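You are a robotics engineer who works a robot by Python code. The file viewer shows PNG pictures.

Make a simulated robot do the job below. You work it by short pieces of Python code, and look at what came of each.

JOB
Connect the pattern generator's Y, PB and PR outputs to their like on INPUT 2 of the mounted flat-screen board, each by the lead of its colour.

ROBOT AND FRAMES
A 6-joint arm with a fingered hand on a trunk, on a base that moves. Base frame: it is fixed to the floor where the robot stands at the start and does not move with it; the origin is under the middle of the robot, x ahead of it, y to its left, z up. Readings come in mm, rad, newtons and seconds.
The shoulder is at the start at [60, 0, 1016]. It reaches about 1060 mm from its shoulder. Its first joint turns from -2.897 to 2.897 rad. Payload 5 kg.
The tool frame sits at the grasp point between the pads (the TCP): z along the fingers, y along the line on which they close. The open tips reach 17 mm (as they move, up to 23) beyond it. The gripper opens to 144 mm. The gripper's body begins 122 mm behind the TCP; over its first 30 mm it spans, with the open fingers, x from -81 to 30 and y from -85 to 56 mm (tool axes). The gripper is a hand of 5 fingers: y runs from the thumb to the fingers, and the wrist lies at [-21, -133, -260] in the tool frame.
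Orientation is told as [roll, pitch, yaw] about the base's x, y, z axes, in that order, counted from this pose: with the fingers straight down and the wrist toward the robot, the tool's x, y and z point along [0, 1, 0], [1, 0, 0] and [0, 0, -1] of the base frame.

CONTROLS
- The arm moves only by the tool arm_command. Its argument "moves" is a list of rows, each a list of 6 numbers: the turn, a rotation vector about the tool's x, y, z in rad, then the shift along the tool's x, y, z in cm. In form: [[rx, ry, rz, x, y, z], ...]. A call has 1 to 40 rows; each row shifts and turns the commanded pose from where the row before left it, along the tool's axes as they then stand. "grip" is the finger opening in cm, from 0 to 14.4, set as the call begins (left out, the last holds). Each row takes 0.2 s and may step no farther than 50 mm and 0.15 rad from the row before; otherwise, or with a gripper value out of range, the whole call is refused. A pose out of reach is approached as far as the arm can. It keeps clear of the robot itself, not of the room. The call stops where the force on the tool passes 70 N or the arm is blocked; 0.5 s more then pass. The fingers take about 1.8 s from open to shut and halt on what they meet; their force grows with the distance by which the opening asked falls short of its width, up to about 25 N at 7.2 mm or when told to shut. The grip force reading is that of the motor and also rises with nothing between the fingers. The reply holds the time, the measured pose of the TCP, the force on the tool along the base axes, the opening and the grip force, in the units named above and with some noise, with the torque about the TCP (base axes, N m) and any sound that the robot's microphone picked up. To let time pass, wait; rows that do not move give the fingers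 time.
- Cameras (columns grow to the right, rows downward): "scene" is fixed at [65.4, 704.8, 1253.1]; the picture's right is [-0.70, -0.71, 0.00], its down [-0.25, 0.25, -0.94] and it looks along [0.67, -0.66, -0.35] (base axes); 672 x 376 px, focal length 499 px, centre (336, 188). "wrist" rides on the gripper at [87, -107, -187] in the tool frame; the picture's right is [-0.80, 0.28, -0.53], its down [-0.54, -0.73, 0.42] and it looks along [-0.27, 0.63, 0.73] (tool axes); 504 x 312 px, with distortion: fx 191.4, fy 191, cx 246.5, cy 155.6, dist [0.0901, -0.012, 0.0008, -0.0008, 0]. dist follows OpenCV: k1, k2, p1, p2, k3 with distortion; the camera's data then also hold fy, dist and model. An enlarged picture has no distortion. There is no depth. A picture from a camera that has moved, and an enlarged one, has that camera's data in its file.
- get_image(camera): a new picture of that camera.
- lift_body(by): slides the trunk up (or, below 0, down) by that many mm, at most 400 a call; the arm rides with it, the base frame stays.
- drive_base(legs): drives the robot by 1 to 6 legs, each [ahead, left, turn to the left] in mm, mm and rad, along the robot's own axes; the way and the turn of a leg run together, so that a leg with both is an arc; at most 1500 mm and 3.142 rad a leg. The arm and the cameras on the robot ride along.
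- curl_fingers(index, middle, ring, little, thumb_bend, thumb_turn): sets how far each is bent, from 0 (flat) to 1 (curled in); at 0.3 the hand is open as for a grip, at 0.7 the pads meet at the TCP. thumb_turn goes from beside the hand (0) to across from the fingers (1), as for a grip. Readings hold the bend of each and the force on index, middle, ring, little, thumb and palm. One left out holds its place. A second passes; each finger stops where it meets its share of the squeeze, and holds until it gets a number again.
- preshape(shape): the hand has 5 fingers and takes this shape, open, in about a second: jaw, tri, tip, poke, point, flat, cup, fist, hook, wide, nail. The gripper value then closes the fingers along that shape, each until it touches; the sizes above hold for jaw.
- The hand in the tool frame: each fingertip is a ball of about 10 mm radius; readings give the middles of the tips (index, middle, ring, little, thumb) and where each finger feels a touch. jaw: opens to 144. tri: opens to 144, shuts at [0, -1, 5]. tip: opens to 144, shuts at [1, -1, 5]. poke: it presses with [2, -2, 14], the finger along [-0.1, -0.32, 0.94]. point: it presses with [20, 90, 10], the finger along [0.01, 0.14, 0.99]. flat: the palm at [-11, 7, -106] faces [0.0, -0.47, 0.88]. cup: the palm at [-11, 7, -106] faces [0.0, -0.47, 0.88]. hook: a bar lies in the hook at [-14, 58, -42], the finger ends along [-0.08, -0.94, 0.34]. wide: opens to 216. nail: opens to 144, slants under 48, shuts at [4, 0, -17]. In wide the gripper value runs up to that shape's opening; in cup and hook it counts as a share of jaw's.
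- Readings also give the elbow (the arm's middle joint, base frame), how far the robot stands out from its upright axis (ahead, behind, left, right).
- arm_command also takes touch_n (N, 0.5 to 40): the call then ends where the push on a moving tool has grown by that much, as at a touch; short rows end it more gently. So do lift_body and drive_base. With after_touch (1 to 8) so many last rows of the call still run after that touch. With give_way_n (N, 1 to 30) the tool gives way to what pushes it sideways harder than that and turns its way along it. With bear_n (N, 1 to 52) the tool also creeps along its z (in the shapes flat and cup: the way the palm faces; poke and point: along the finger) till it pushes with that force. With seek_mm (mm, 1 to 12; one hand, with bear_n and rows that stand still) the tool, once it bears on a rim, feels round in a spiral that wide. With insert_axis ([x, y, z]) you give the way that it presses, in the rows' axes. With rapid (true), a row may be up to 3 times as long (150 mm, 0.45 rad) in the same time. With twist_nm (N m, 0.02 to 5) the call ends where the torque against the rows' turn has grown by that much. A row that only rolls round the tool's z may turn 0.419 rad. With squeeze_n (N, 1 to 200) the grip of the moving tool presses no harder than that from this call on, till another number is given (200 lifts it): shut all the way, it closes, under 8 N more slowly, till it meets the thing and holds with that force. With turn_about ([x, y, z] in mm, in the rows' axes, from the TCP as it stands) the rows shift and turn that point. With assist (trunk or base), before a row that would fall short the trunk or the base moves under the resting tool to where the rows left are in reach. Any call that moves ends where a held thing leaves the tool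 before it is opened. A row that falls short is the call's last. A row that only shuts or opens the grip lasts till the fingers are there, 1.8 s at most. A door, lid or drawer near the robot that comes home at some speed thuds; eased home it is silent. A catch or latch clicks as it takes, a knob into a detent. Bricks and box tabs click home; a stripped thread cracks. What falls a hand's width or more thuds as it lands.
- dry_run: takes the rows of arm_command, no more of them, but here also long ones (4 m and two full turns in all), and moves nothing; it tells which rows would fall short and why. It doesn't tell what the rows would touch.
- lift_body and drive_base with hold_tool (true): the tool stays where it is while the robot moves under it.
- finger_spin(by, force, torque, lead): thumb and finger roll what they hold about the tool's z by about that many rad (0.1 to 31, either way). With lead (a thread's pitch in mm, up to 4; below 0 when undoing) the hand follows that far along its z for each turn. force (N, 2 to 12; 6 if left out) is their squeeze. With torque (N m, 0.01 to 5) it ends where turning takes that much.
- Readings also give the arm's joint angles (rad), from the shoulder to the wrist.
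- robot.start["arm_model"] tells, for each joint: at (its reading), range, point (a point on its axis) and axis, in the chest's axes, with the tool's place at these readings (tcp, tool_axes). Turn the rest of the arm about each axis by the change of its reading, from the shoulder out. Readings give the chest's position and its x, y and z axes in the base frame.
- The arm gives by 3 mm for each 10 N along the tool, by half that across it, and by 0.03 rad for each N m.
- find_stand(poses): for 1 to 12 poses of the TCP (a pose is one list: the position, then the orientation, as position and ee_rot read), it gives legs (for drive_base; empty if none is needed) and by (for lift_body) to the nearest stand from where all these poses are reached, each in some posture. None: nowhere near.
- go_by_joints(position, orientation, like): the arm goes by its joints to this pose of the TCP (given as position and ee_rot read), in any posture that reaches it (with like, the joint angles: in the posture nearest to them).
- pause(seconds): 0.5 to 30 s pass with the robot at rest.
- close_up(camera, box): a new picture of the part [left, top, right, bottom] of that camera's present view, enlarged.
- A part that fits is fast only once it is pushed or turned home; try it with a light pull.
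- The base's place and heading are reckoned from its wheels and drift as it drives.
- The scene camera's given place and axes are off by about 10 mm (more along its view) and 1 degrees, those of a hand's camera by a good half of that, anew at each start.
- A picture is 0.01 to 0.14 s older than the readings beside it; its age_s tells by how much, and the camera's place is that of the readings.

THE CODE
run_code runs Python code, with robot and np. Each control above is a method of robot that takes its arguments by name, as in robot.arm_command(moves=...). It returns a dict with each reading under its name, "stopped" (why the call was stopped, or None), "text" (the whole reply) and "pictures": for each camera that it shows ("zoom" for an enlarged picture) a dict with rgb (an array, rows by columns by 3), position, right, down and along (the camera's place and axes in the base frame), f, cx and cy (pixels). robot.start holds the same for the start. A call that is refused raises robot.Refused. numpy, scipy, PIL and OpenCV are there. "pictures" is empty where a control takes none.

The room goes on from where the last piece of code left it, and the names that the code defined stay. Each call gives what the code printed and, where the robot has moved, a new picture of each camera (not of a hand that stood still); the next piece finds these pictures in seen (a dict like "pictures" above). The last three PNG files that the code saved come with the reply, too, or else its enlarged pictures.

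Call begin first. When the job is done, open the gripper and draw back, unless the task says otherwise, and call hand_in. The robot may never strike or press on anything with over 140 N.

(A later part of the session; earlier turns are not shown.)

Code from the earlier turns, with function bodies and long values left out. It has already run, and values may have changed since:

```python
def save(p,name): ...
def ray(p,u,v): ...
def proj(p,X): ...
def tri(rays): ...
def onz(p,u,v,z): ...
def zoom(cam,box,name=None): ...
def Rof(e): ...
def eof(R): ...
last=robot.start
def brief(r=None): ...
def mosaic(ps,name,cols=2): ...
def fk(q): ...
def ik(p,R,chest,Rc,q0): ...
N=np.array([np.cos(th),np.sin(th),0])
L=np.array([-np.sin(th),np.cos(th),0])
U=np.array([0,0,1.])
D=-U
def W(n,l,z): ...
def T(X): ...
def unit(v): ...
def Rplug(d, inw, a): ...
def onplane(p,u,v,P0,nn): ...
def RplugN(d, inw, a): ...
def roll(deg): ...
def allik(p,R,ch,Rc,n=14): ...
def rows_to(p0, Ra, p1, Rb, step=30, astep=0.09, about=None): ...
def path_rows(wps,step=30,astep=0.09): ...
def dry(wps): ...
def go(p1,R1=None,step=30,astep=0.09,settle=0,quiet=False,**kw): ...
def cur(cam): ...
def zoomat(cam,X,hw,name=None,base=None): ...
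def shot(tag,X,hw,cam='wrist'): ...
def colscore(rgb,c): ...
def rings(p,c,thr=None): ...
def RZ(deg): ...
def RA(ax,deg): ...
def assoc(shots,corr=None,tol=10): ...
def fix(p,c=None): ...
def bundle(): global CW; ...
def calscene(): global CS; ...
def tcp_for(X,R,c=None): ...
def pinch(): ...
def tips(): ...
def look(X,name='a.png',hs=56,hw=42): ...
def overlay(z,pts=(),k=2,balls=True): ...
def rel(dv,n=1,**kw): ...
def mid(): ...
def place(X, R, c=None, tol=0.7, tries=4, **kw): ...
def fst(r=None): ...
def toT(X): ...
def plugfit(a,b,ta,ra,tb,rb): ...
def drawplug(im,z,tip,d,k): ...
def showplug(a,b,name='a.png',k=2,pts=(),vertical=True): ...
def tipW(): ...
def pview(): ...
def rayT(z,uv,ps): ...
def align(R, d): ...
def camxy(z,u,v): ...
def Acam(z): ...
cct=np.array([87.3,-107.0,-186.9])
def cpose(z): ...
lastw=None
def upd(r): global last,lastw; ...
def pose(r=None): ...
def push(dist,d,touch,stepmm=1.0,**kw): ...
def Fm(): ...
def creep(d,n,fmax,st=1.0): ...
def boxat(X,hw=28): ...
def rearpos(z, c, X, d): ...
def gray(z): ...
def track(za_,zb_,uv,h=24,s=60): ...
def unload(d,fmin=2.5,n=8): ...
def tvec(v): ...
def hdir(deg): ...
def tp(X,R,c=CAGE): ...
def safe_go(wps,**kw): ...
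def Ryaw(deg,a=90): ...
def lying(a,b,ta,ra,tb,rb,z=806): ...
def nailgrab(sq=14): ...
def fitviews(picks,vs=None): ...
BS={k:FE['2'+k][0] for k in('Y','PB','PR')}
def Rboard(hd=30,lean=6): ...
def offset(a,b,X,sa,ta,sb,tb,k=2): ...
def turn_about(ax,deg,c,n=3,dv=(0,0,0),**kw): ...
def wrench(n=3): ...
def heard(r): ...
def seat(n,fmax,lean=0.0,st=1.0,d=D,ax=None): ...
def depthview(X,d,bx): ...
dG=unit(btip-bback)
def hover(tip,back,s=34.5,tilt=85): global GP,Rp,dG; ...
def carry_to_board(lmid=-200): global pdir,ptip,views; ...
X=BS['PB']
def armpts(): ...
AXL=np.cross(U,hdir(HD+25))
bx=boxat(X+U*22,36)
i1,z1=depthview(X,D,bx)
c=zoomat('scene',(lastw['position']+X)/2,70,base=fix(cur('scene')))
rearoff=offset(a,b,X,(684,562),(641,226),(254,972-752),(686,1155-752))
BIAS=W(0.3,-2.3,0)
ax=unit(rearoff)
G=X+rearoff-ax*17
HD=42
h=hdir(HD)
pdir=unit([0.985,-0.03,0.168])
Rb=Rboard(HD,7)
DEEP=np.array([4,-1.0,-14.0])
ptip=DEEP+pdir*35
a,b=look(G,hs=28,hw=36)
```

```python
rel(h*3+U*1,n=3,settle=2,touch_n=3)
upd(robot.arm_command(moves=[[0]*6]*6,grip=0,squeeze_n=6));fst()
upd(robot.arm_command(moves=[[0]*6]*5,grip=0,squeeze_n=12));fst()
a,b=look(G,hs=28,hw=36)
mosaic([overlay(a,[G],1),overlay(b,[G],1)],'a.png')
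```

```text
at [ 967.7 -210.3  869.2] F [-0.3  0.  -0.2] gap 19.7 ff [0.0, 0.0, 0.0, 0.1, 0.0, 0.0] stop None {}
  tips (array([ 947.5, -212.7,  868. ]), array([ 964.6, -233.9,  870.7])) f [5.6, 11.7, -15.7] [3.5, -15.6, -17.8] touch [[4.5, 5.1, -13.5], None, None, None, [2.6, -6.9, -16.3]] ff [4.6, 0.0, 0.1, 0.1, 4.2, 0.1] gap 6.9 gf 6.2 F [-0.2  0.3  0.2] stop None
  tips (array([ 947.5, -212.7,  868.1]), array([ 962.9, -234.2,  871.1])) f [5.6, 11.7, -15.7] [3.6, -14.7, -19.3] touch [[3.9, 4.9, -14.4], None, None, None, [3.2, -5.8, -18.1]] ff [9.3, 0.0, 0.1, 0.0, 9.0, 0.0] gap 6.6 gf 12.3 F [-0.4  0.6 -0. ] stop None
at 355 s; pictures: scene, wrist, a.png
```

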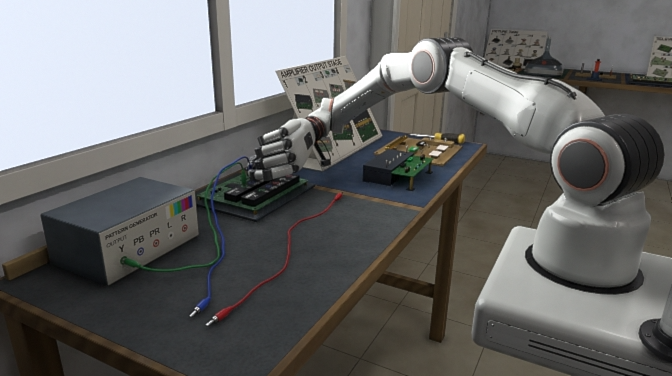

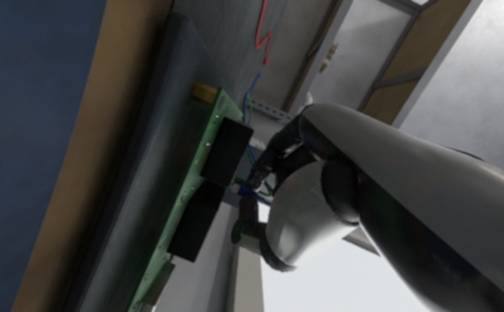

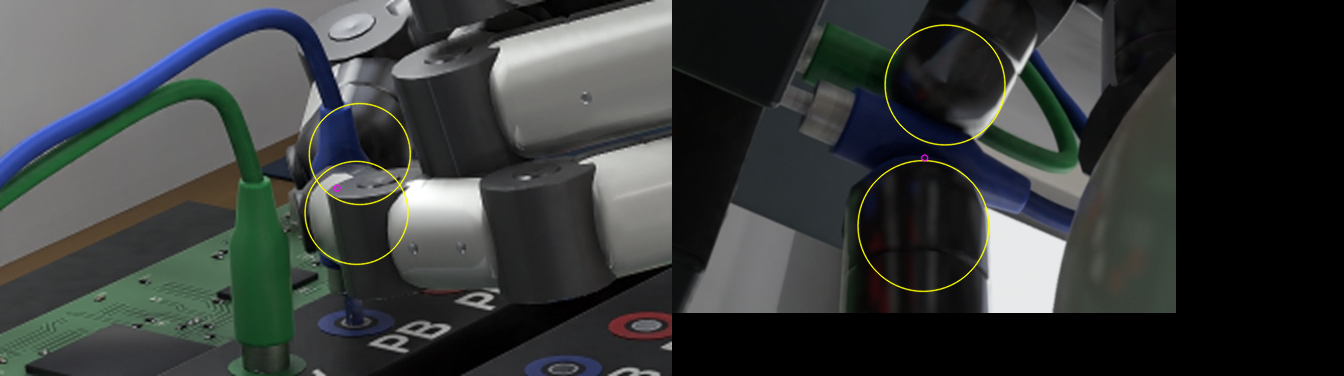

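```python
rel(-h*1.5,n=1,settle=2)
upd(robot.arm_command(moves=[[0]*6]*6,grip=0,squeeze_n=22));fst()
AXL=np.cross(U,hdir(HD+25))
s=seat(18,17,lean=0.0,ax=AXL);fst()
i1,z1=depthview(X,D,bx)
c=zoomat('scene',(lastw['position']+X)/2,70,base=fix(cur('scene')))
mosaic([i1,c],'a.png')
```

```text
at [ 967.8 -210.9  869.1] F [-0.3  0.7 -0.2] gap 6.6 ff [9.7, 0.0, 0.0, 0.0, 9.0, 0.1] stop None {}
  tips (array([ 948. , -213.8,  867.4]), array([ 963.3, -234.3,  870.6])) f [5.6, 11.7, -15.7] [3.3, -13.8, -18.7] touch [[3.2, 5.3, -15.2], None, None, None, [3.3, -5.5, -16.5]] ff [19.1, 0.0, 0.0, 0.0, 18.2, 0.0] gap 4.4 gf 21.8 F [-0.5  1.   0.3] stop None
tip [ 955.8 -225.8  833.8] F [-0.8  1.5  0.6] Tq [ 0.02  0.06 -0.03] camz 837.2 ff [19.3, 0.0, 0.0, 0.0, 17.8, 0.0]  []
tip [ 955.8 -224.4  832.9] F [-0.9  1.5  2.6] Tq [-0.03  0.04 -0.05] camz 836.1 ff [19.2, 0.1, 0.1, 0.0, 18.0, 0.0]  []
tip [ 956.  -226.6  832.6] F [-0.9  2.   3.2] Tq [ 0.04  0.1  -0.06] camz 836.0 ff [19.4, 0.1, 0.1, 0.0, 17.6, 0.0]  []
tip [ 955.7 -226.3  832.3] F [-0.5  1.4  4.1] Tq [-0.03  0.08 -0.02] camz 835.7 ff [19.2, 0.0, 0.0, 0.0, 17.9, 0.0]  []
tip [ 954.7 -221.1  834.4] F [-2.   2.7  6.4] Tq [ 0.45  0.69 -0.23] camz 836.5 ff [40.5, 0.0, 0.0, 0.0, 21.7, 0.0]  []
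  tips (array([ 945.7, -212.5,  858. ]), array([ 962.4, -230.3,  869.9])) f [16.3, 10.7, -15.7] [4.4, -13.5, -18.5] touch [[16.7, 1.9, -11.7], None, None, None, [5.2, -7.3, -17.4]] ff [40.5, 0.0, 0.0, 0.0, 21.7, 0.0] gap 4.3 gf 22.1 F [-2.   2.7  6.4] stop None
at 362 s; pictures: scene, wrist, a.png
```

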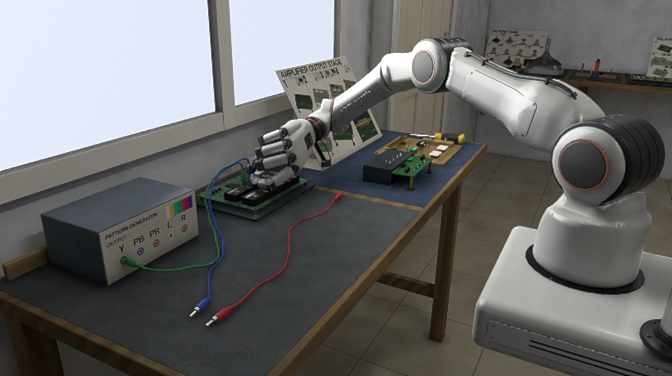

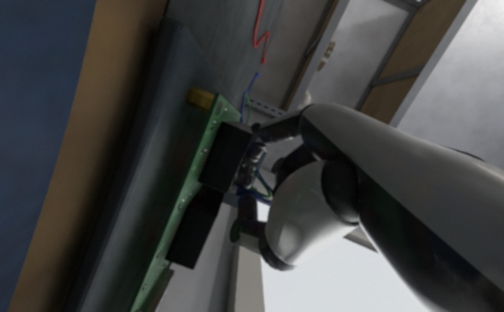

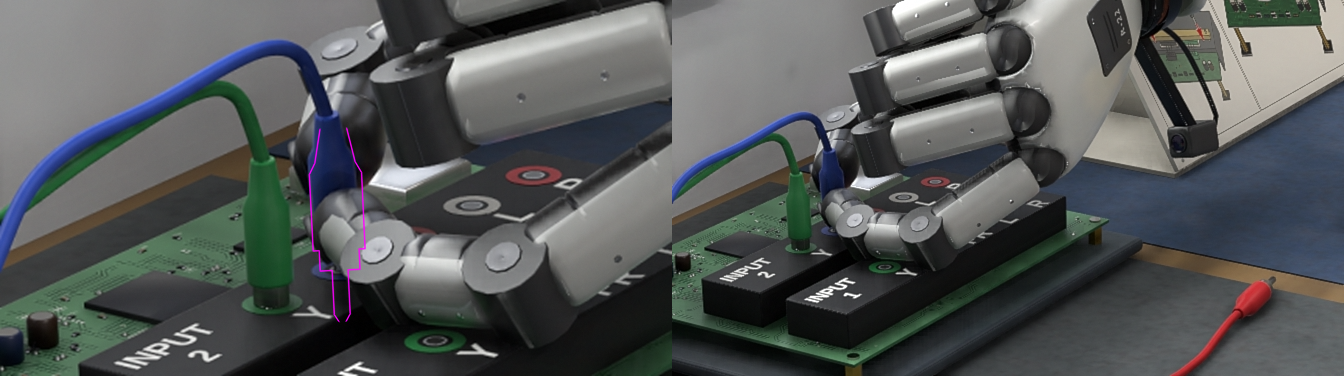

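```python
upd(robot.arm_command(moves=[[0]*6]*3,grip=0,squeeze_n=5));fst()
upd(robot.arm_command(moves=[[0]*6]*6,grip=2.1,squeeze_n=200));fst()
rel(-h*4+U*5,n=3,touch_n=4)
rel(-h*22+U*14,n=6,touch_n=4)
rel(U*25,n=3,settle=3);fst()
a,b=look(X+U*25,hs=36,hw=40)
mosaic([overlay(a,[X],2,False),overlay(b,[X],2,False)],'a.png',1)
```

```text
tips (array([ 947.3, -217.4,  863.5]), array([ 963.6, -237.3,  864.5])) f [5.1, 10.4, -16.7] [4.6, -15.3, -18.0] touch [[4.5, 2.8, -13.3], None, None, None, [3.8, -7.2, -13.5]] ff [6.7, 0.0, 0.1, 0.0, 5.2, 0.0] gap 4.4 gf 5.9 F [-2.9  0.9  3.8] stop None
  tips (array([ 940.5, -206. ,  865.1]), array([ 968.2, -238.2,  865.9])) f [4.0, 21.1, -16.4] [3.5, -21.4, -17.4] touch None ff [0.1, 0.1, 0.0, 0.0, 0.0, 0.0] gap 21.6 gf 0.1 F [-0.9 -0.5  0. ] stop None
at [ 964.6 -213.7  869.1] F [-0.3 -0.5  0.4] gap 21.6 ff [0.0, 0.0, 0.0, 0.0, 0.0, 0.0] stop None {}
at [ 947.8 -229.2  881.8] F [ 0.2 -0.6  0. ] gap 21.6 ff [0.0, 0.0, 0.0, 0.0, 0.1, 0.0] stop None {}
at [ 949.2 -227.7  908.2] F [-0.4  0.5 -0. ] gap 21.6 ff [0.1, 0.0, 0.1, 0.0, 0.0, 0.0] stop None {}
  tips (array([ 922.6, -223.2,  909. ]), array([ 950.4, -255.4,  909.8])) f [4.0, 21.1, -16.4] [3.5, -21.4, -17.4] touch None ff [0.1, 0.0, 0.1, 0.0, 0.0, 0.0] gap 21.6 gf 0.1 F [-0.4  0.5 -0. ] stop None
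at 369 s; pictures: scene, wrist, a.png
```

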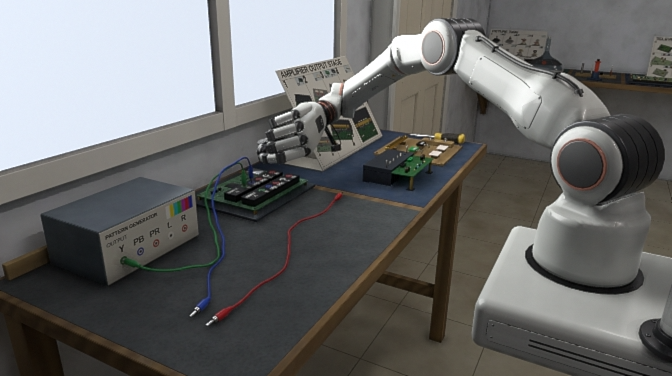

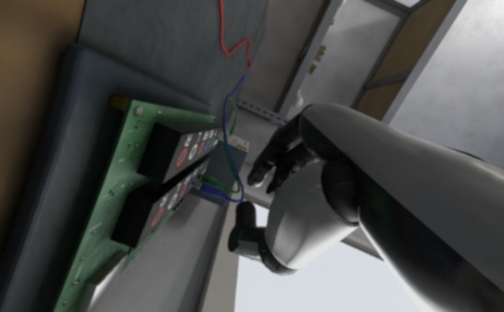

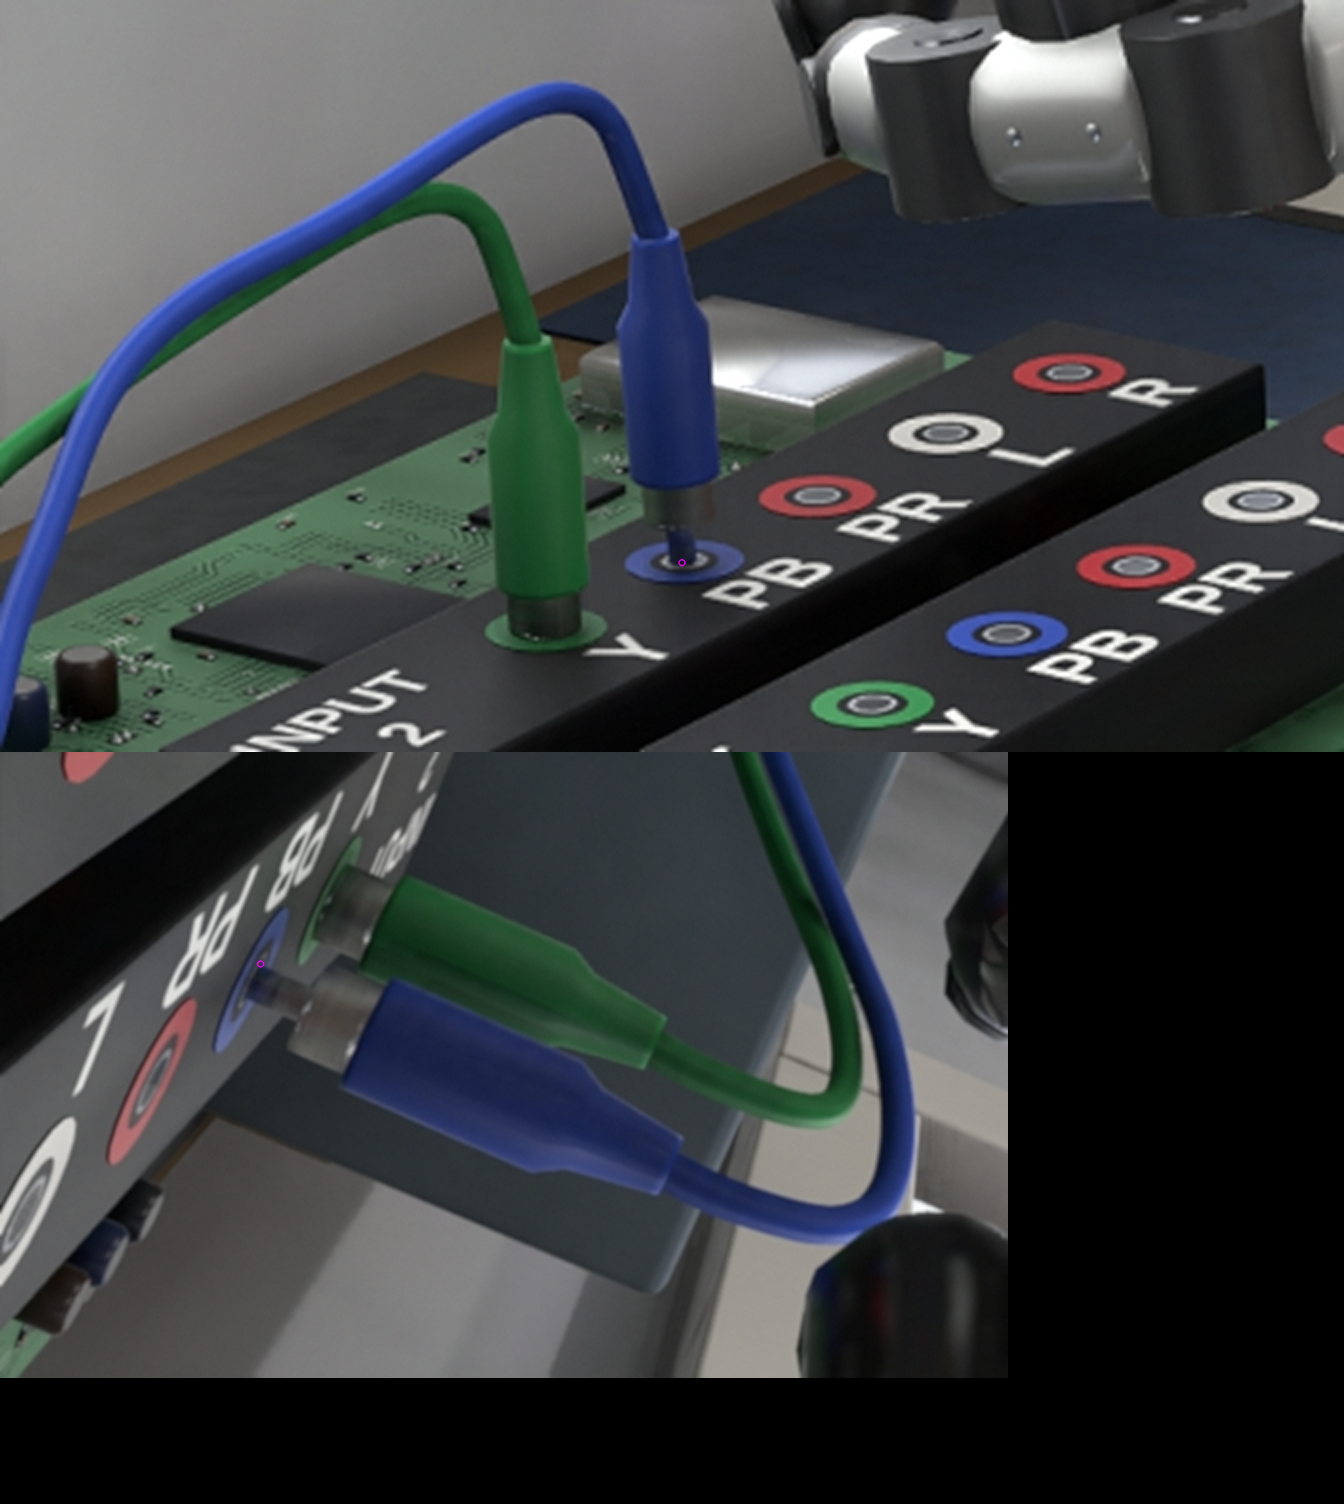

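```python
rearoff=offset(a,b,X,(684,562),(655,233),(252,981-752),(673,1165-752))
ax=unit(rearoff);G=X+rearoff-ax*5.5
BIAS=W(0.8,-0.8,0)
print('G',T(G))
go(G+BIAS-h*22+U*5-Rb@DEEP,Rb,step=8,astep=0.04)
place(G+BIAS-h*15,Rb,c=DEEP,tol=1,tries=1,step=5)
place(G+BIAS,Rb,c=DEEP,tol=1,tries=1,step=3,touch_n=3);fst()
a,b=look(G,hs=28,hw=36)
mosaic([overlay(a,[G],1),overlay(b,[G],1)],'a.png')
```

```text
tip - socket [ 1.02  1.33 44.13] [0.12, 0.12] by readings [-20.2 -19.3  33.2]
G [ 957.846 -221.2    878.988]
at [ 951.5 -228.2  883.3] err 2.3 aerr 0.003 F [-0.7  0.3 -0.2] gap 21.6 q [0.52 1.15 0.96 0.44 2.16 1.95] stop None
placed [ 947.4 -231.9  877.6] err [ 0.1 -0.1  1.4] aerr 0.001 F [ 0.1 -0.1  0.1] q [0.5  1.16 0.94 0.46 2.14 1.97]
placed [ 957.3 -221.1  879.8] err [ 1.4 -0.9 -0.8] aerr 0.003 F [-0.3 -0.3  0.1] q [0.48 1.18 0.91 0.48 2.13 2.  ]
  tips (array([ 940.8, -206.2,  880.4]), array([ 968.5, -238.4,  881.3])) f [4.0, 21.1, -16.4] [3.5, -21.4, -17.4] touch None ff [0.0, 0.1, 0.0, 0.1, 0.1, 0.0] gap 21.6 gf 0.1 F [-0.3 -0.3  0.1] stop None
at 373 s; pictures: scene, wrist, a.png
```

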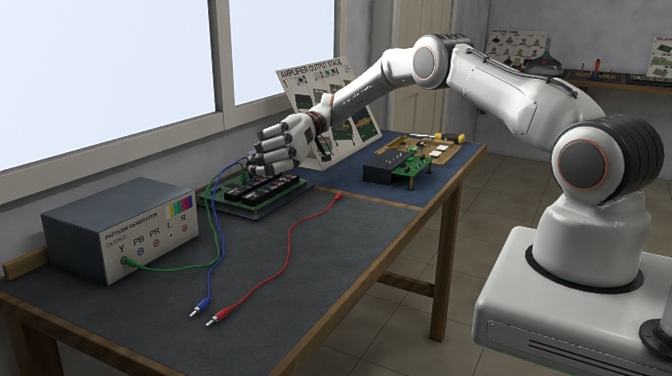

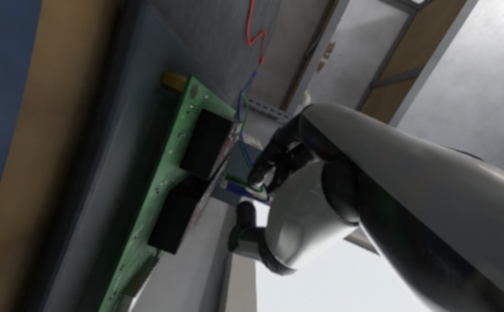

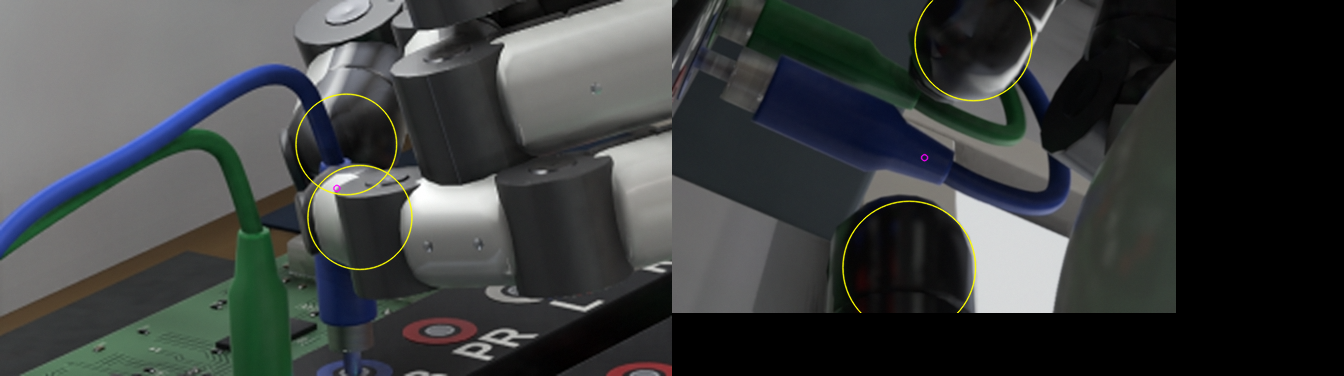

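```python
rel(h*0.8+D*1,n=1,settle=2)
upd(robot.arm_command(moves=[[0]*6]*6,grip=0,squeeze_n=6));fst()
upd(robot.arm_command(moves=[[0]*6]*5,grip=0,squeeze_n=13));fst()
def seat(n,fmax,lean=0.0,st=1.0,d=D,ax=None):
    for i in range(n):
        p,R=pose();R1=R if not lean else RA(ax,lean)@R;c=ptip-pdir*8
        p1=p+R@c-R1@c+unit(d)*st
        r=upd(robot.arm_command(moves=rows_to(p,R,p1,R1,50,1,about=c)+[[0]*6]*3))
        F=np.array(r['mean force']);f=r['fingertips'];tc=r.get('touch') or [None]*5
        print('tip',T(tipW()).round(1),'F',Fm().round(1),'Tq',round(float(np.linalg.norm(r['torque'])),2),'camz',lastw['position'][2],'ff',r['finger forces'][0],r['finger forces'][4],'x',f[0][0],f[4][0],'tz',tc[0] and tc[0][2],tc[4] and tc[4][2],'gap',r['finger_gap'],r['stopped'] or '',heard(r))
        if heard(r): return True
        if -F@unit(d)>fmax or r['stopped'] or np.linalg.norm(r['torque'])>0.5 or f[0][0]>9.5: break
    return False
s=seat(18,17);fst()
i1,z1=depthview(X,D,bx)
a,b=look(G,hs=28,hw=36)
mosaic([i1,b],'a.png')
```

```text
at [ 969.2 -209.2  880. ] F [ 0.1 -0.2  0.4] gap 21.6 ff [0.0, 0.1, 0.0, 0.0, 0.1, 0.0] stop None {}
  tips (array([ 950.1, -211.6,  878.9]), array([ 964.4, -231.6,  882.4])) f [5.4, 10.8, -14.7] [2.9, -13.6, -18.3] touch [[7.0, 3.8, -14.9], None, None, None, [2.5, -4.8, -15.8]] ff [2.9, 0.0, 0.1, 0.0, 2.3, 0.0] gap 3.6 gf 3.5 F [-0.2  0.1  0.2] stop None
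  tips (array([ 950.2, -211.5,  879.1]), array([ 964.4, -231.5,  882.5])) f [5.4, 10.8, -14.7] [2.9, -13.6, -18.3] touch [[6.2, 3.6, -14.6], None, None, None, [2.9, -5.7, -15.9]] ff [5.6, 0.0, 0.0, 0.1, 4.8, 0.0] gap 2.6 gf 5.5 F [-0.4 -0.   0.5] stop None
tip [ 956.5 -223.1  845.4] F [-0.2  0.1  0.8] Tq 0.06 camz 848.7 ff 5.7 4.9 x 5.4 2.9 tz -14.1 -15.3 gap 2.6  []
tip [ 956.9 -223.2  845. ] F [-0.6  0.8  3.6] Tq 0.04 camz 848.2 ff 12.3 9.9 x 4.9 2.7 tz -13.9 -16.3 gap 2.3  []
tip [ 955.  -224.3  844.9] F [-1.   1.1  6.1] Tq 0.08 camz 848.2 ff 14.0 10.6 x 5.4 2.7 tz -13.5 -16.2 gap 1.4  []
tip [ 954.9 -224.3  844.8] F [-0.8  0.5  6.6] Tq 0.12 camz 848.2 ff 14.0 10.6 x 5.4 2.7 tz -14.7 -15.9 gap 1.4  []
tip [ 955.5 -224.   844.6] F [-1.4  0.5  8.9] Tq 0.17 camz 847.9 ff 15.3 10.8 x 5.4 1.8 tz -13.5 -17.1 gap 1.4  []
tip [ 955.5 -224.5  844.4] F [-2.1  1.2  9.9] Tq 0.18 camz 847.7 ff 16.1 10.6 x 5.4 1.8 tz -13.9 -14.8 gap 1.4  []
tip [ 958.  -223.   843.4] F [-2.5  1.3 11.4] Tq 0.22 camz 847.0 ff 17.0 11.0 x 5.4 1.8 tz -13.9 -15.4 gap 1.4  []
tip [ 955.5 -224.4  841.5] F [-2.3  1.7 13.1] Tq 0.24 camz 844.9 ff 17.9 10.7 x 5.4 1.8 tz -14.0 -15.8 gap 1.4  []
tip [ 955.2 -224.2  841. ] F [-1.9  0.9 15. ] Tq 0.27 camz 844.4 ff 18.3 11.1 x 5.4 1.8 tz -14.5 -16.8 gap 1.4  []
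tip [ 956.7 -223.1  841.4] F [-2.2  1.2 14.6] Tq 0.23 camz 844.7 ff 18.6 10.8 x 5.4 1.8 tz -13.5 -16.1 gap 1.4  []
tip [ 955.7 -224.   839. ] F [-2.5  0.5 12.6] Tq 0.19 camz 842.3 ff 16.5 11.2 x 5.4 1.8 tz -14.2 -15.7 gap 1.4  ['heard: snap']
  tips (array([ 948.3, -212.5,  872.9]), array([ 964. , -232. ,  876.9])) f [5.4, 11.6, -15.6] [1.8, -13.3, -18.0] touch [[7.5, 5.3, -14.2], None, None, None, [1.6, -4.9, -15.7]] ff [16.5, 0.0, 0.1, 0.0, 11.2, 0.0] gap 1.4 gf 13.2 F [-2.5  0.5 12.6] stop None
at 387 s; pictures: scene, wrist, a.png
```

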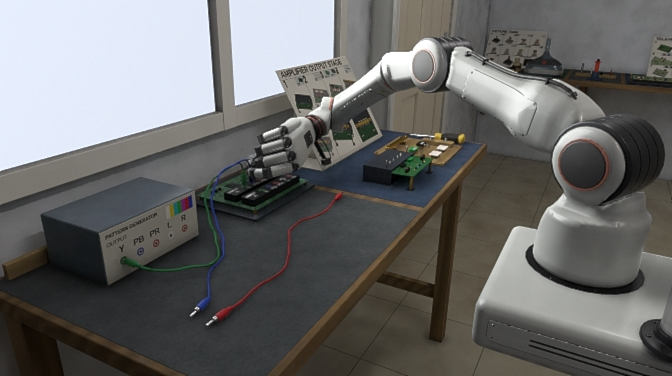

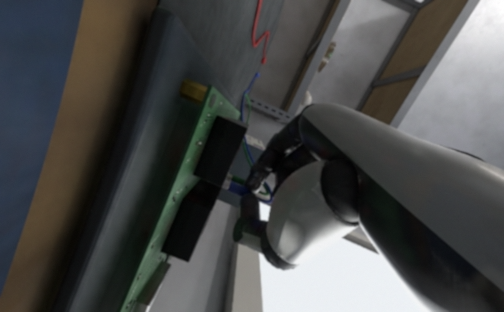

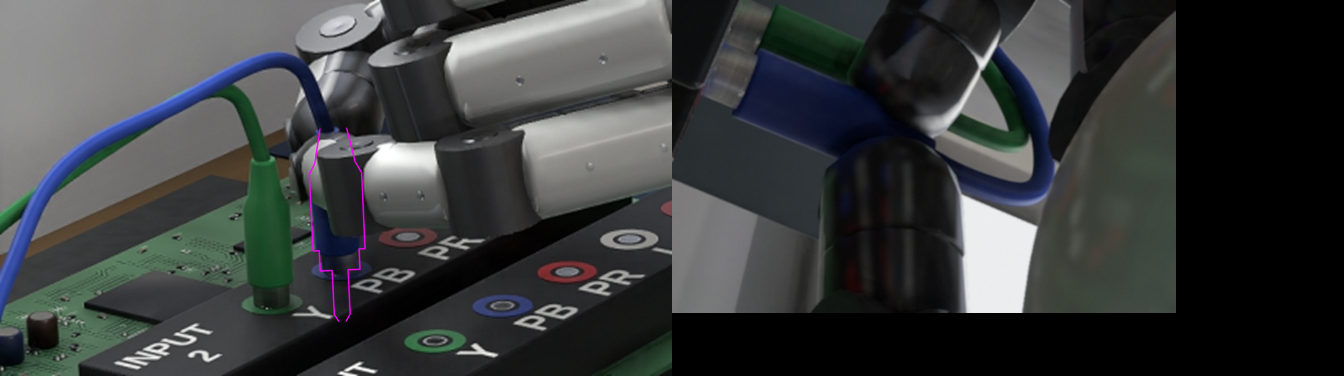

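```python
def release_board(h):
    rel(U*3,n=3,settle=2)
    upd(robot.arm_command(moves=[[0]*6]*3,grip=0,squeeze_n=5))
    upd(robot.arm_command(moves=[[0]*6]*6,grip=2.1,squeeze_n=200));fst()
    rel(-h*6+U*2,n=3,touch_n=4)
    rel(-h*22+U*8,n=6,touch_n=4)
    rel(-h*10+U*30,n=3,settle=2)
seat(1,17)
release_board(h)
a,b=look(X+U*15,hs=36,hw=36)
i1,z1=depthview(X,D,bx);mosaic([i1,b],'b.png')
Xr=W(778,-330,805)
ok=safe_go([(W(830,-220,960),Rplug(D,hdir(35),75)),(W(770,-230,950),Rplug(D+hdir(-110)*1.0,hdir(45)+D*1.0,85)),(W(775,-290,880),Ryaw(-85))],step=20,astep=0.08,grip=2.4)
upd(robot.pause(seconds=0.5))
a,b=look(Xr,hs=36,hw=42)
```

```text
tip [ 956.1 -224.3  838.8] F [-3.4  0.8 12.4] Tq 0.2 camz 842.1 ff 18.2 10.9 x 5.4 1.8 tz -14.9 -16.0 gap 1.4  []
at [ 970.  -210.8  870.9] F [-2.9 -0.1  8. ] gap 1.4 ff [16.4, 0.0, 0.1, 0.0, 11.4, 0.0] stop None {}
  tips (array([ 942.6, -205.4,  873.8]), array([ 970.1, -238.8,  875.7])) f [4.1, 20.7, -15.6] [2.7, -22.5, -17.8] touch None ff [0.0, 0.0, 0.0, 0.0, 0.1, 0.0] gap 22.4 gf 0.0 F [-0.1 -0.1  0.4] stop None
at [ 965.6 -213.4  871.2] F [ 0.5 -0.1  0.1] gap 22.4 ff [0.0, 0.1, 0.0, 0.0, 0.0, 0.0] stop None {}
at [ 949.9 -228.8  879.4] F [-0.6 -0.5  0.2] gap 22.4 ff [0.0, 0.0, 0.1, 0.0, 0.0, 0.0] stop None {}
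at [ 943.1 -236.8  908.5] F [-0.4  0.1  0.4] gap 22.4 ff [0.1, 0.0, 0.0, 0.1, 0.0, 0.0] stop None {}
at [ 827.7 -219.4  959.2] err 2.5 aerr 0.004 F [-0.3 -0.1 -1.2] gap 23.5 q [0.62 0.65 1.69 0.52 2.03 1.81] stop None
at [ 771.6 -230.4  951.5] err 2.2 aerr 0.01 F [-0.5 -0.4  0.5] gap 23.5 q [ 0.48  0.49  1.56 -0.04  1.96  2.12] stop None
at [ 772.9 -291.5  881. ] err 2.8 aerr 0.004 F [ 0.1 -0.4 -0.2] gap 23.5 q [ 0.18  0.8   1.17 -0.98  2.26  2.07] stop None
at 404 s; pictures: scene, wrist, b.png, a.png
```

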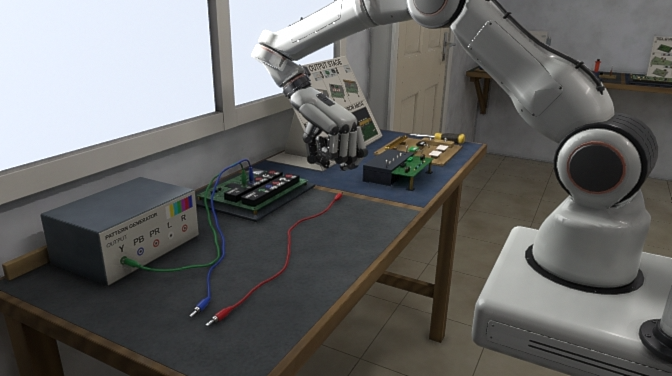

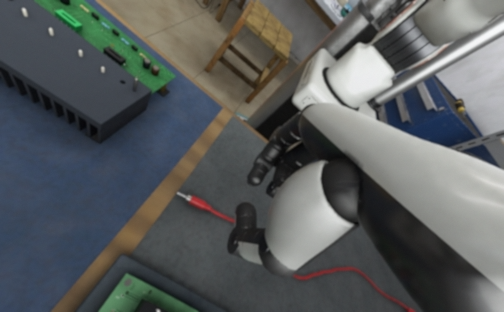

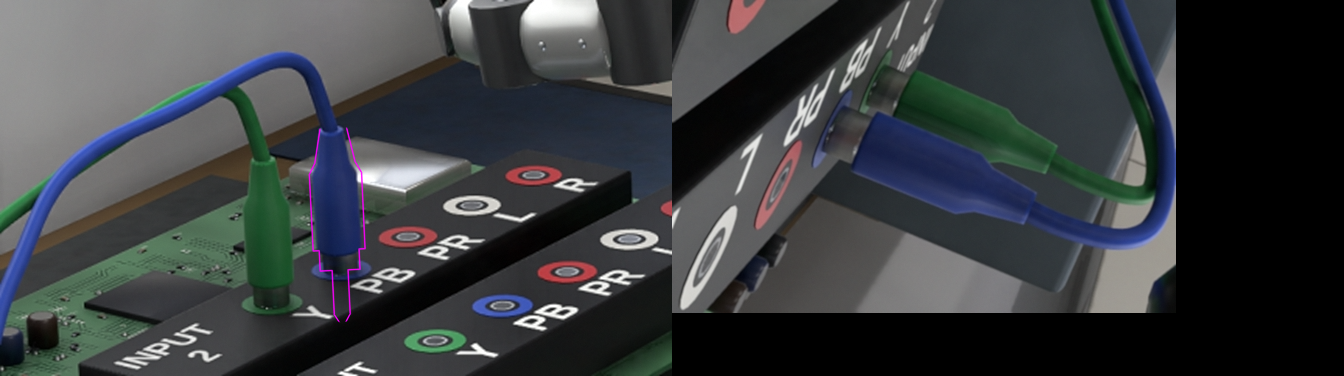

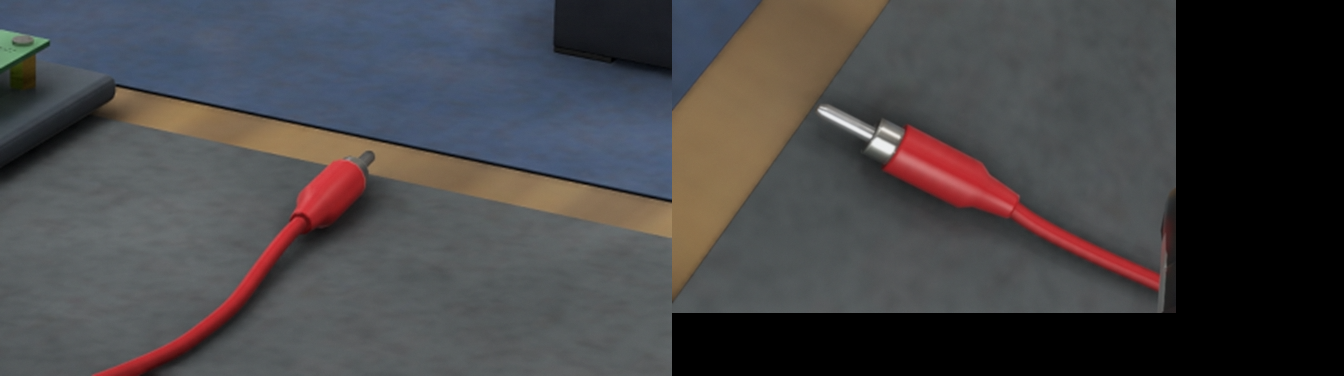

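```python
rtip,rback=lying(a,b,(371,154),(301,218),(820-672,108),(1015-672,206),z=804.5)
hover(rtip,rback,s=34,tilt=80);print(last['joint angles'])
```

```text
tri [ 781.5 -355.9  804.8] [0.18, 0.18] [ 775.1 -304.7  806. ] [0.37, 0.37] wrist [ 781.5 -355.8  804.5] [ 774.8 -304.2  804.5] len 52.0 scene [ 781.7 -356.7  804.5] [ 776.6 -308.3  804.5]
every row is in reach
at [ 774.9 -323.4  823.6] err 2.9 aerr 0.002 F [0.5 0.2 0. ] gap 23.5 q [ 0.15  0.85  1.25 -0.98  2.02  2.32] stop None
placed [ 777.2 -321.2  817.4] err [-0.  -0.8  1.1] aerr 0.003 F [ 0.2 -0.3  0.1] q [ 0.15  0.88  1.25 -0.95  1.97  2.35]
[0.152, 0.883, 0.0, 1.246, -0.951, 1.97, 2.354]
at 407 s; pictures: scene, wrist, a.png
```

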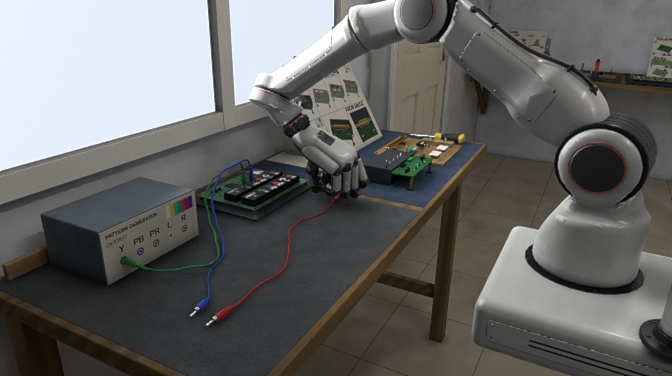

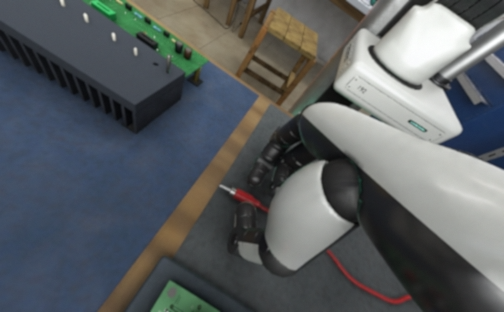

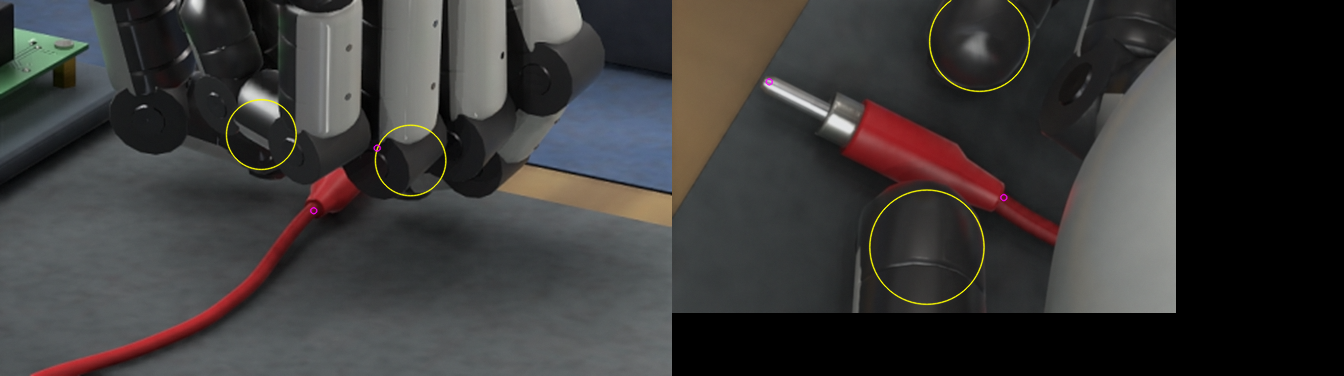

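```python
rel(N*0.8+dG*0.5,n=1)
print(nailgrab(12))
```

```text
at [ 778.3 -322.8  802.5] F [0.9 0.  0.3] gap 23.5 ff [0.0, 0.0, 0.0, 0.1, 0.0, 0.1] stop None {}
at [ 780.2 -323.8  799. ] F [-0.8 -0.2  0.5] gap 23.5 ff [0.0, 0.0, 0.0, 0.0, 0.0, 0.0] stop None {}
  tips (array([ 757.8, -326.3,  809.2]), array([ 802.2, -318.9,  810.8])) f [4.0, 21.5, -15.6] [2.7, -23.4, -17.5] touch [[-2.9, 15.8, -7.0], None, None, None, [-1.7, -14.7, -6.8]] ff [0.7, 0.0, 0.0, 0.0, 1.5, 0.1] gap 24.1 gf 0.1 F [ 0.  -0.1  0.4] stop None
  tips (array([ 768.4, -324.8,  809.1]), array([ 794.6, -319.3,  810.7])) f [4.4, 10.5, -15.6] [2.6, -16.2, -17.6] touch [[4.0, 5.3, -12.0], None, None, None, [2.2, -7.1, -13.4]] ff [5.4, 0.1, 0.0, 0.1, 4.2, 0.1] gap 5.7 gf 4.7 F [-0.8 -0.3  3.3] stop None
at [ 777.6 -321.9  803.2] F [-0.1  0.4 -0.2] gap 4.0 ff [2.3, 0.0, 0.0, 0.0, 2.4, 0.0] stop None {}
  tips (array([ 767.4, -324.9,  819.4]), array([ 791.1, -320.3,  821.6])) f [4.4, 10.5, -15.6] [3.4, -13.6, -18.1] touch [[4.3, 3.0, -13.1], None, None, None, [1.1, -6.7, -11.9]] ff [2.3, 0.0, 0.0, 0.0, 2.4, 0.0] gap 4.0 gf 3.0 F [-0.1  0.4 -0.2] stop None
  tips (array([ 768.7, -325. ,  819.4]), array([ 791.3, -320.3,  821.6])) f [4.7, 9.4, -15.6] [3.4, -13.6, -18.1] touch [[2.3, 3.1, -12.4], None, None, None, [1.4, -6.0, -11.0]] ff [4.1, 0.0, 0.0, 0.1, 4.2, 0.0] gap 3.1 gf 5.9 F [-0.   0.1 -0.2] stop None
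True
at 416 s; pictures: scene, wrist, a.png
```

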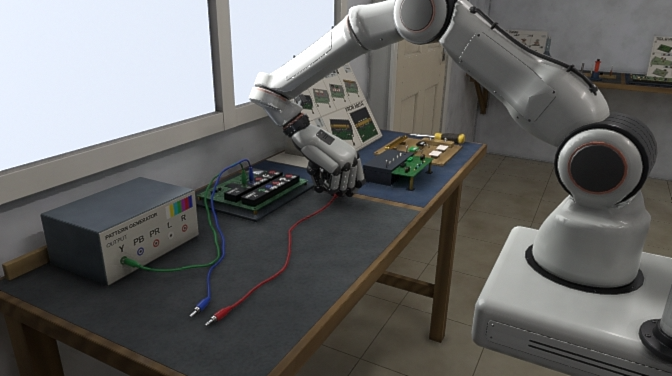

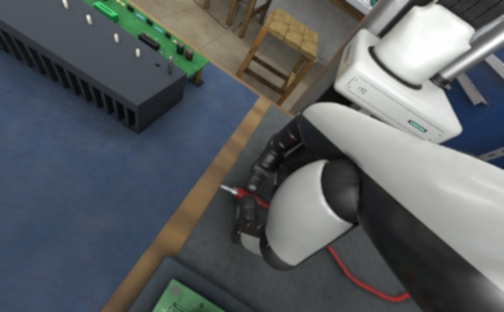

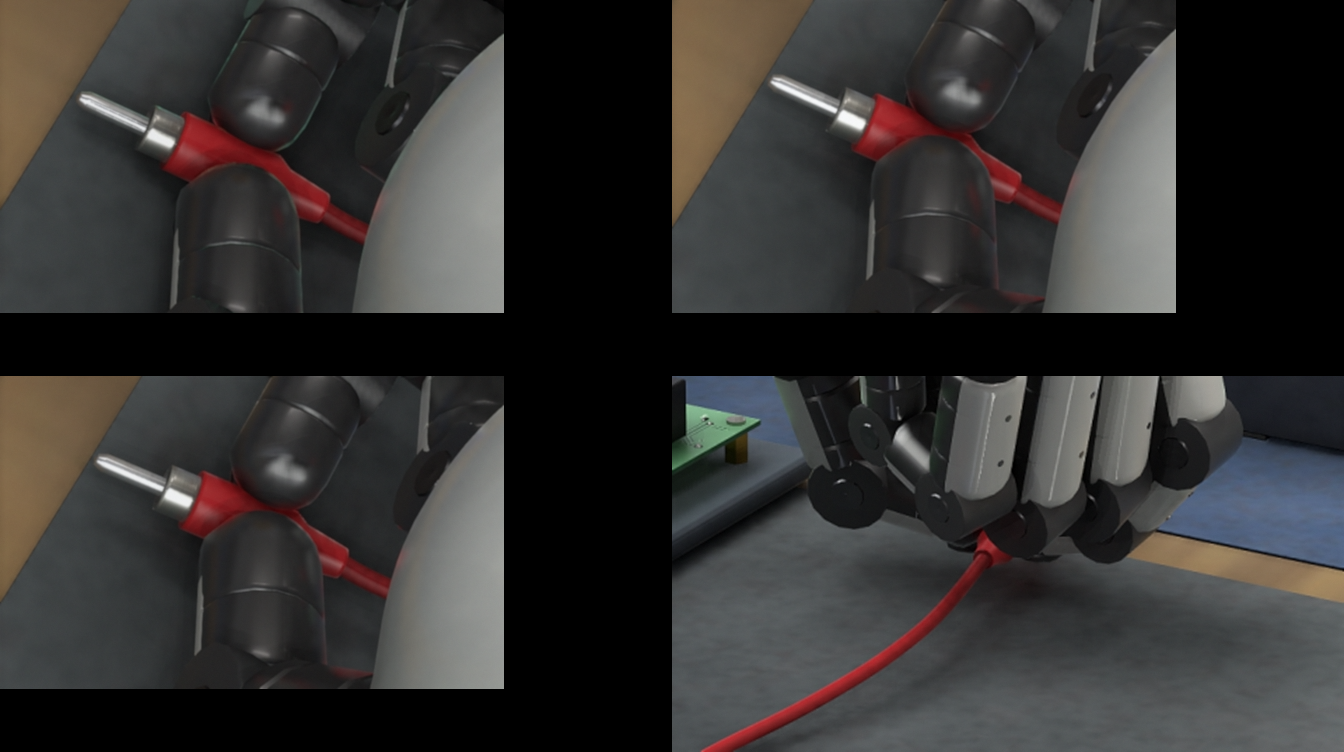

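```python
upd(robot.arm_command(moves=[[0]*6]*3+[[0,0,0,0,0,-0.2]]+[[0]*6]*4,grip=0,squeeze_n=12));fst()
upd(robot.pause(seconds=2));fst()
if last['finger forces'][0]>3: carry_to_board(lmid=-225)
```

```text
tips (array([ 769.3, -325.5,  820.2]), array([ 791.8, -320.8,  822.4])) f [4.7, 9.4, -15.6] [3.4, -13.6, -18.1] touch [[3.5, 2.9, -11.4], None, None, None, [1.4, -5.9, -10.6]] ff [4.2, 0.0, 0.0, 0.0, 4.2, 0.1] gap 3.1 gf 4.9 F [ 0.1 -0.   0.1] stop None
  tips (array([ 769.3, -325.5,  820.1]), array([ 791.8, -320.8,  822.3])) f [4.7, 9.4, -15.6] [3.4, -13.6, -18.1] touch [[2.8, 3.0, -12.1], None, None, None, [1.6, -5.7, -10.3]] ff [4.2, 0.0, 0.0, 0.0, 4.1, 0.0] gap 3.1 gf 5.4 F [-0.1  0.2 -0.3] stop None
at [ 778.2 -306.4  834.3] F [-0.4  0.2  0.7] gap 3.1 ff [4.2, 0.0, 0.0, 0.0, 4.2, 0.0] stop None {}
at [ 719.1 -221.8  890.2] err 1.3 aerr 0.002 F [-0.1  0.2 -0.2] gap 2.9 q [ 0.    0.58  1.52 -0.92  2.06  2.42] stop None
at [ 782.3 -208.4  942.1] err 3.0 aerr 0.007 F [-0.1  0.1 -0.1] gap 2.7 q [ 0.58  0.85  1.4  -0.12  2.59  1.35] stop None
at [ 858.9 -235.   941.9] err 2.9 aerr 0.005 F [ 0.4 -0.  -0.3] gap 1.9 q [0.62 0.82 1.49 0.46 2.15 1.72] stop None
  tips (array([ 840.4, -237.5,  940.3]), array([ 853.9, -257.1,  942.9])) f [4.7, 9.4, -15.6] [2.3, -14.3, -17.4] touch [[2.7, 1.9, -12.5], None, None, None, [2.8, -5.9, -10.9]] ff [5.5, 0.1, 0.0, 0.0, 5.5, 0.0] gap 1.9 gf 5.5 F [ 0.4 -0.  -0.3] stop None
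at 433 s; pictures: scene, wrist, a.png
```

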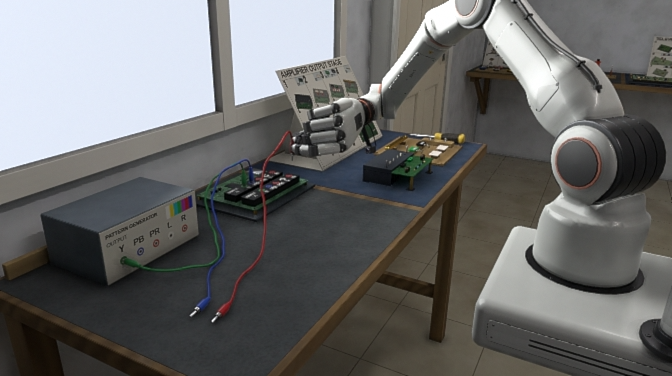

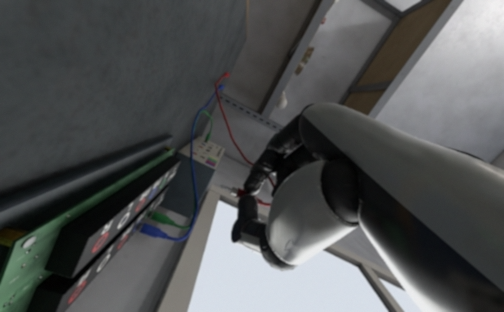

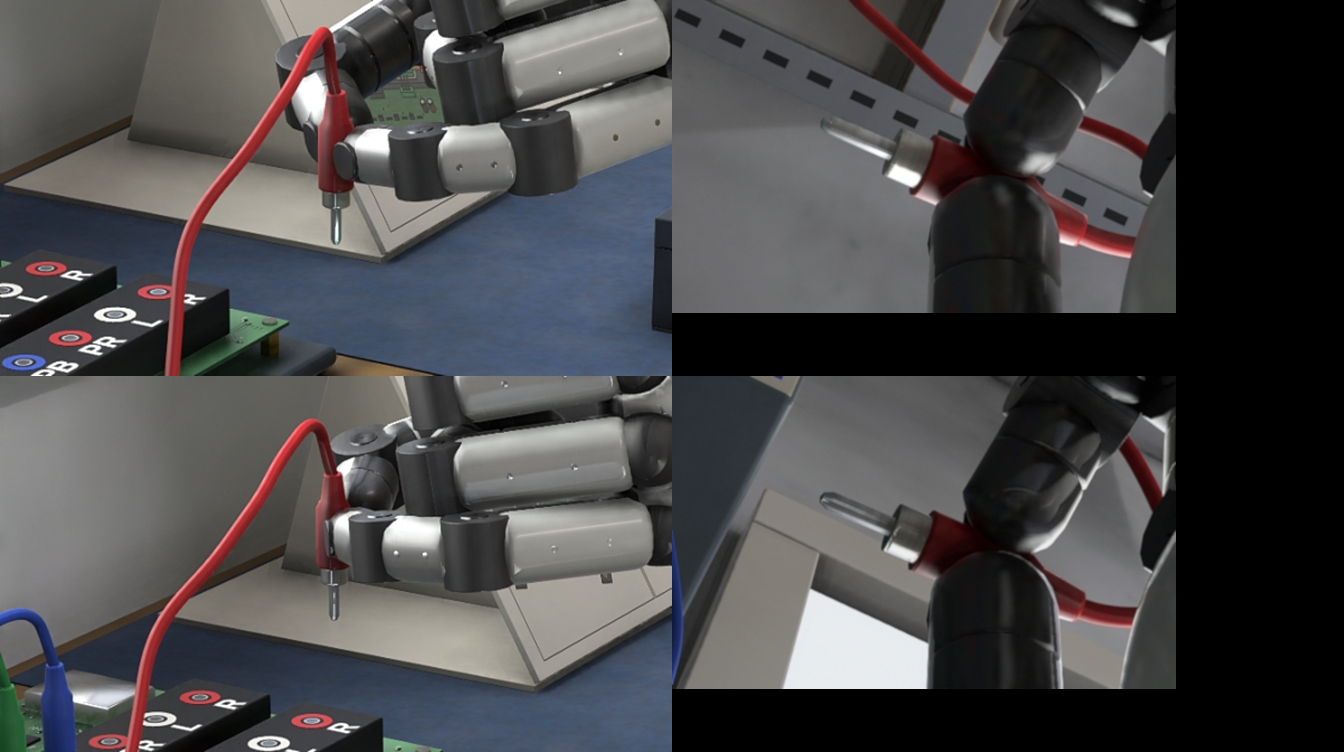

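```python
ptip,pdir=fitviews([((337,244),(335,93),(150,123),(412,231)),((334,244),(333,99),(149,121),(411,230))])
print(ptip,pdir,np.degrees(np.arcsin(pdir[2])))
X=BS['PR'];HD=38;h=hdir(HD)
Rb=Rboard(HD,5);print('cam at 8 mm',T(X+D*8-Rb@ptip+Rb@cct).round(1))
t=dry([(X+U*70-Rb@ptip,Rb),(X+D*14-Rb@ptip,Rb)])['text'].split('\n')[0];print(t)
if t.startswith('every'):
    go(X+U*70-h*18-Rb@ptip,Rb,step=15,astep=0.06)
    place(X+U*33+W(0.3,-2,0),Rb,c=ptip,step=8,tol=1,tries=1,touch_n=5)
    upd(robot.pause(seconds=0.5));fst()
    a,b=look(X+U*20,hs=36,hw=40)
    showplug(a,b,pts=[X])
```

```text
tip [37.  -4.6 -3.7] 0.42 rear [-14.3  -1.1 -13. ] 0.63 dir [ 0.982 -0.068  0.178] 52.3
tip [36.6 -3.3 -1.6] 0.3 rear [-14.4  -0.2 -11.8] 0.99 dir [ 0.979 -0.059  0.196] 52.2
[36.84  -3.948 -2.632] [ 0.98  -0.063  0.187] 10.782493522996605
cam at 8 mm [ 868.5 -448.8  829.5]
every row is in reach
at [ 950.2 -249.4  944.2] err 2.9 aerr 0.007 F [ 0.5  0.4 -1. ] gap 1.9 q [0.55 1.04 1.02 0.48 2.18 2.03] stop None
placed [ 957.3 -252.1  873.6] err [-0.4 -0.3 -0. ] aerr 0.006 F [ 0.3 -0.  -0.4] q [0.53 1.13 0.94 0.51 2.15 2.04]
  tips (array([ 946.9, -245.3,  908.6]), array([ 960. , -264.3,  909.1])) f [4.7, 9.4, -15.6] [3.7, -13.6, -17.3] touch [[4.6, 3.2, -12.3], None, None, None, [3.3, -5.4, -10.5]] ff [5.6, 0.0, 0.0, 0.0, 5.8, 0.1] gap 1.9 gf 5.3 F [ 0.2 -0.3  0.2] stop None
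at 438 s; pictures: scene, wrist, a.png
```

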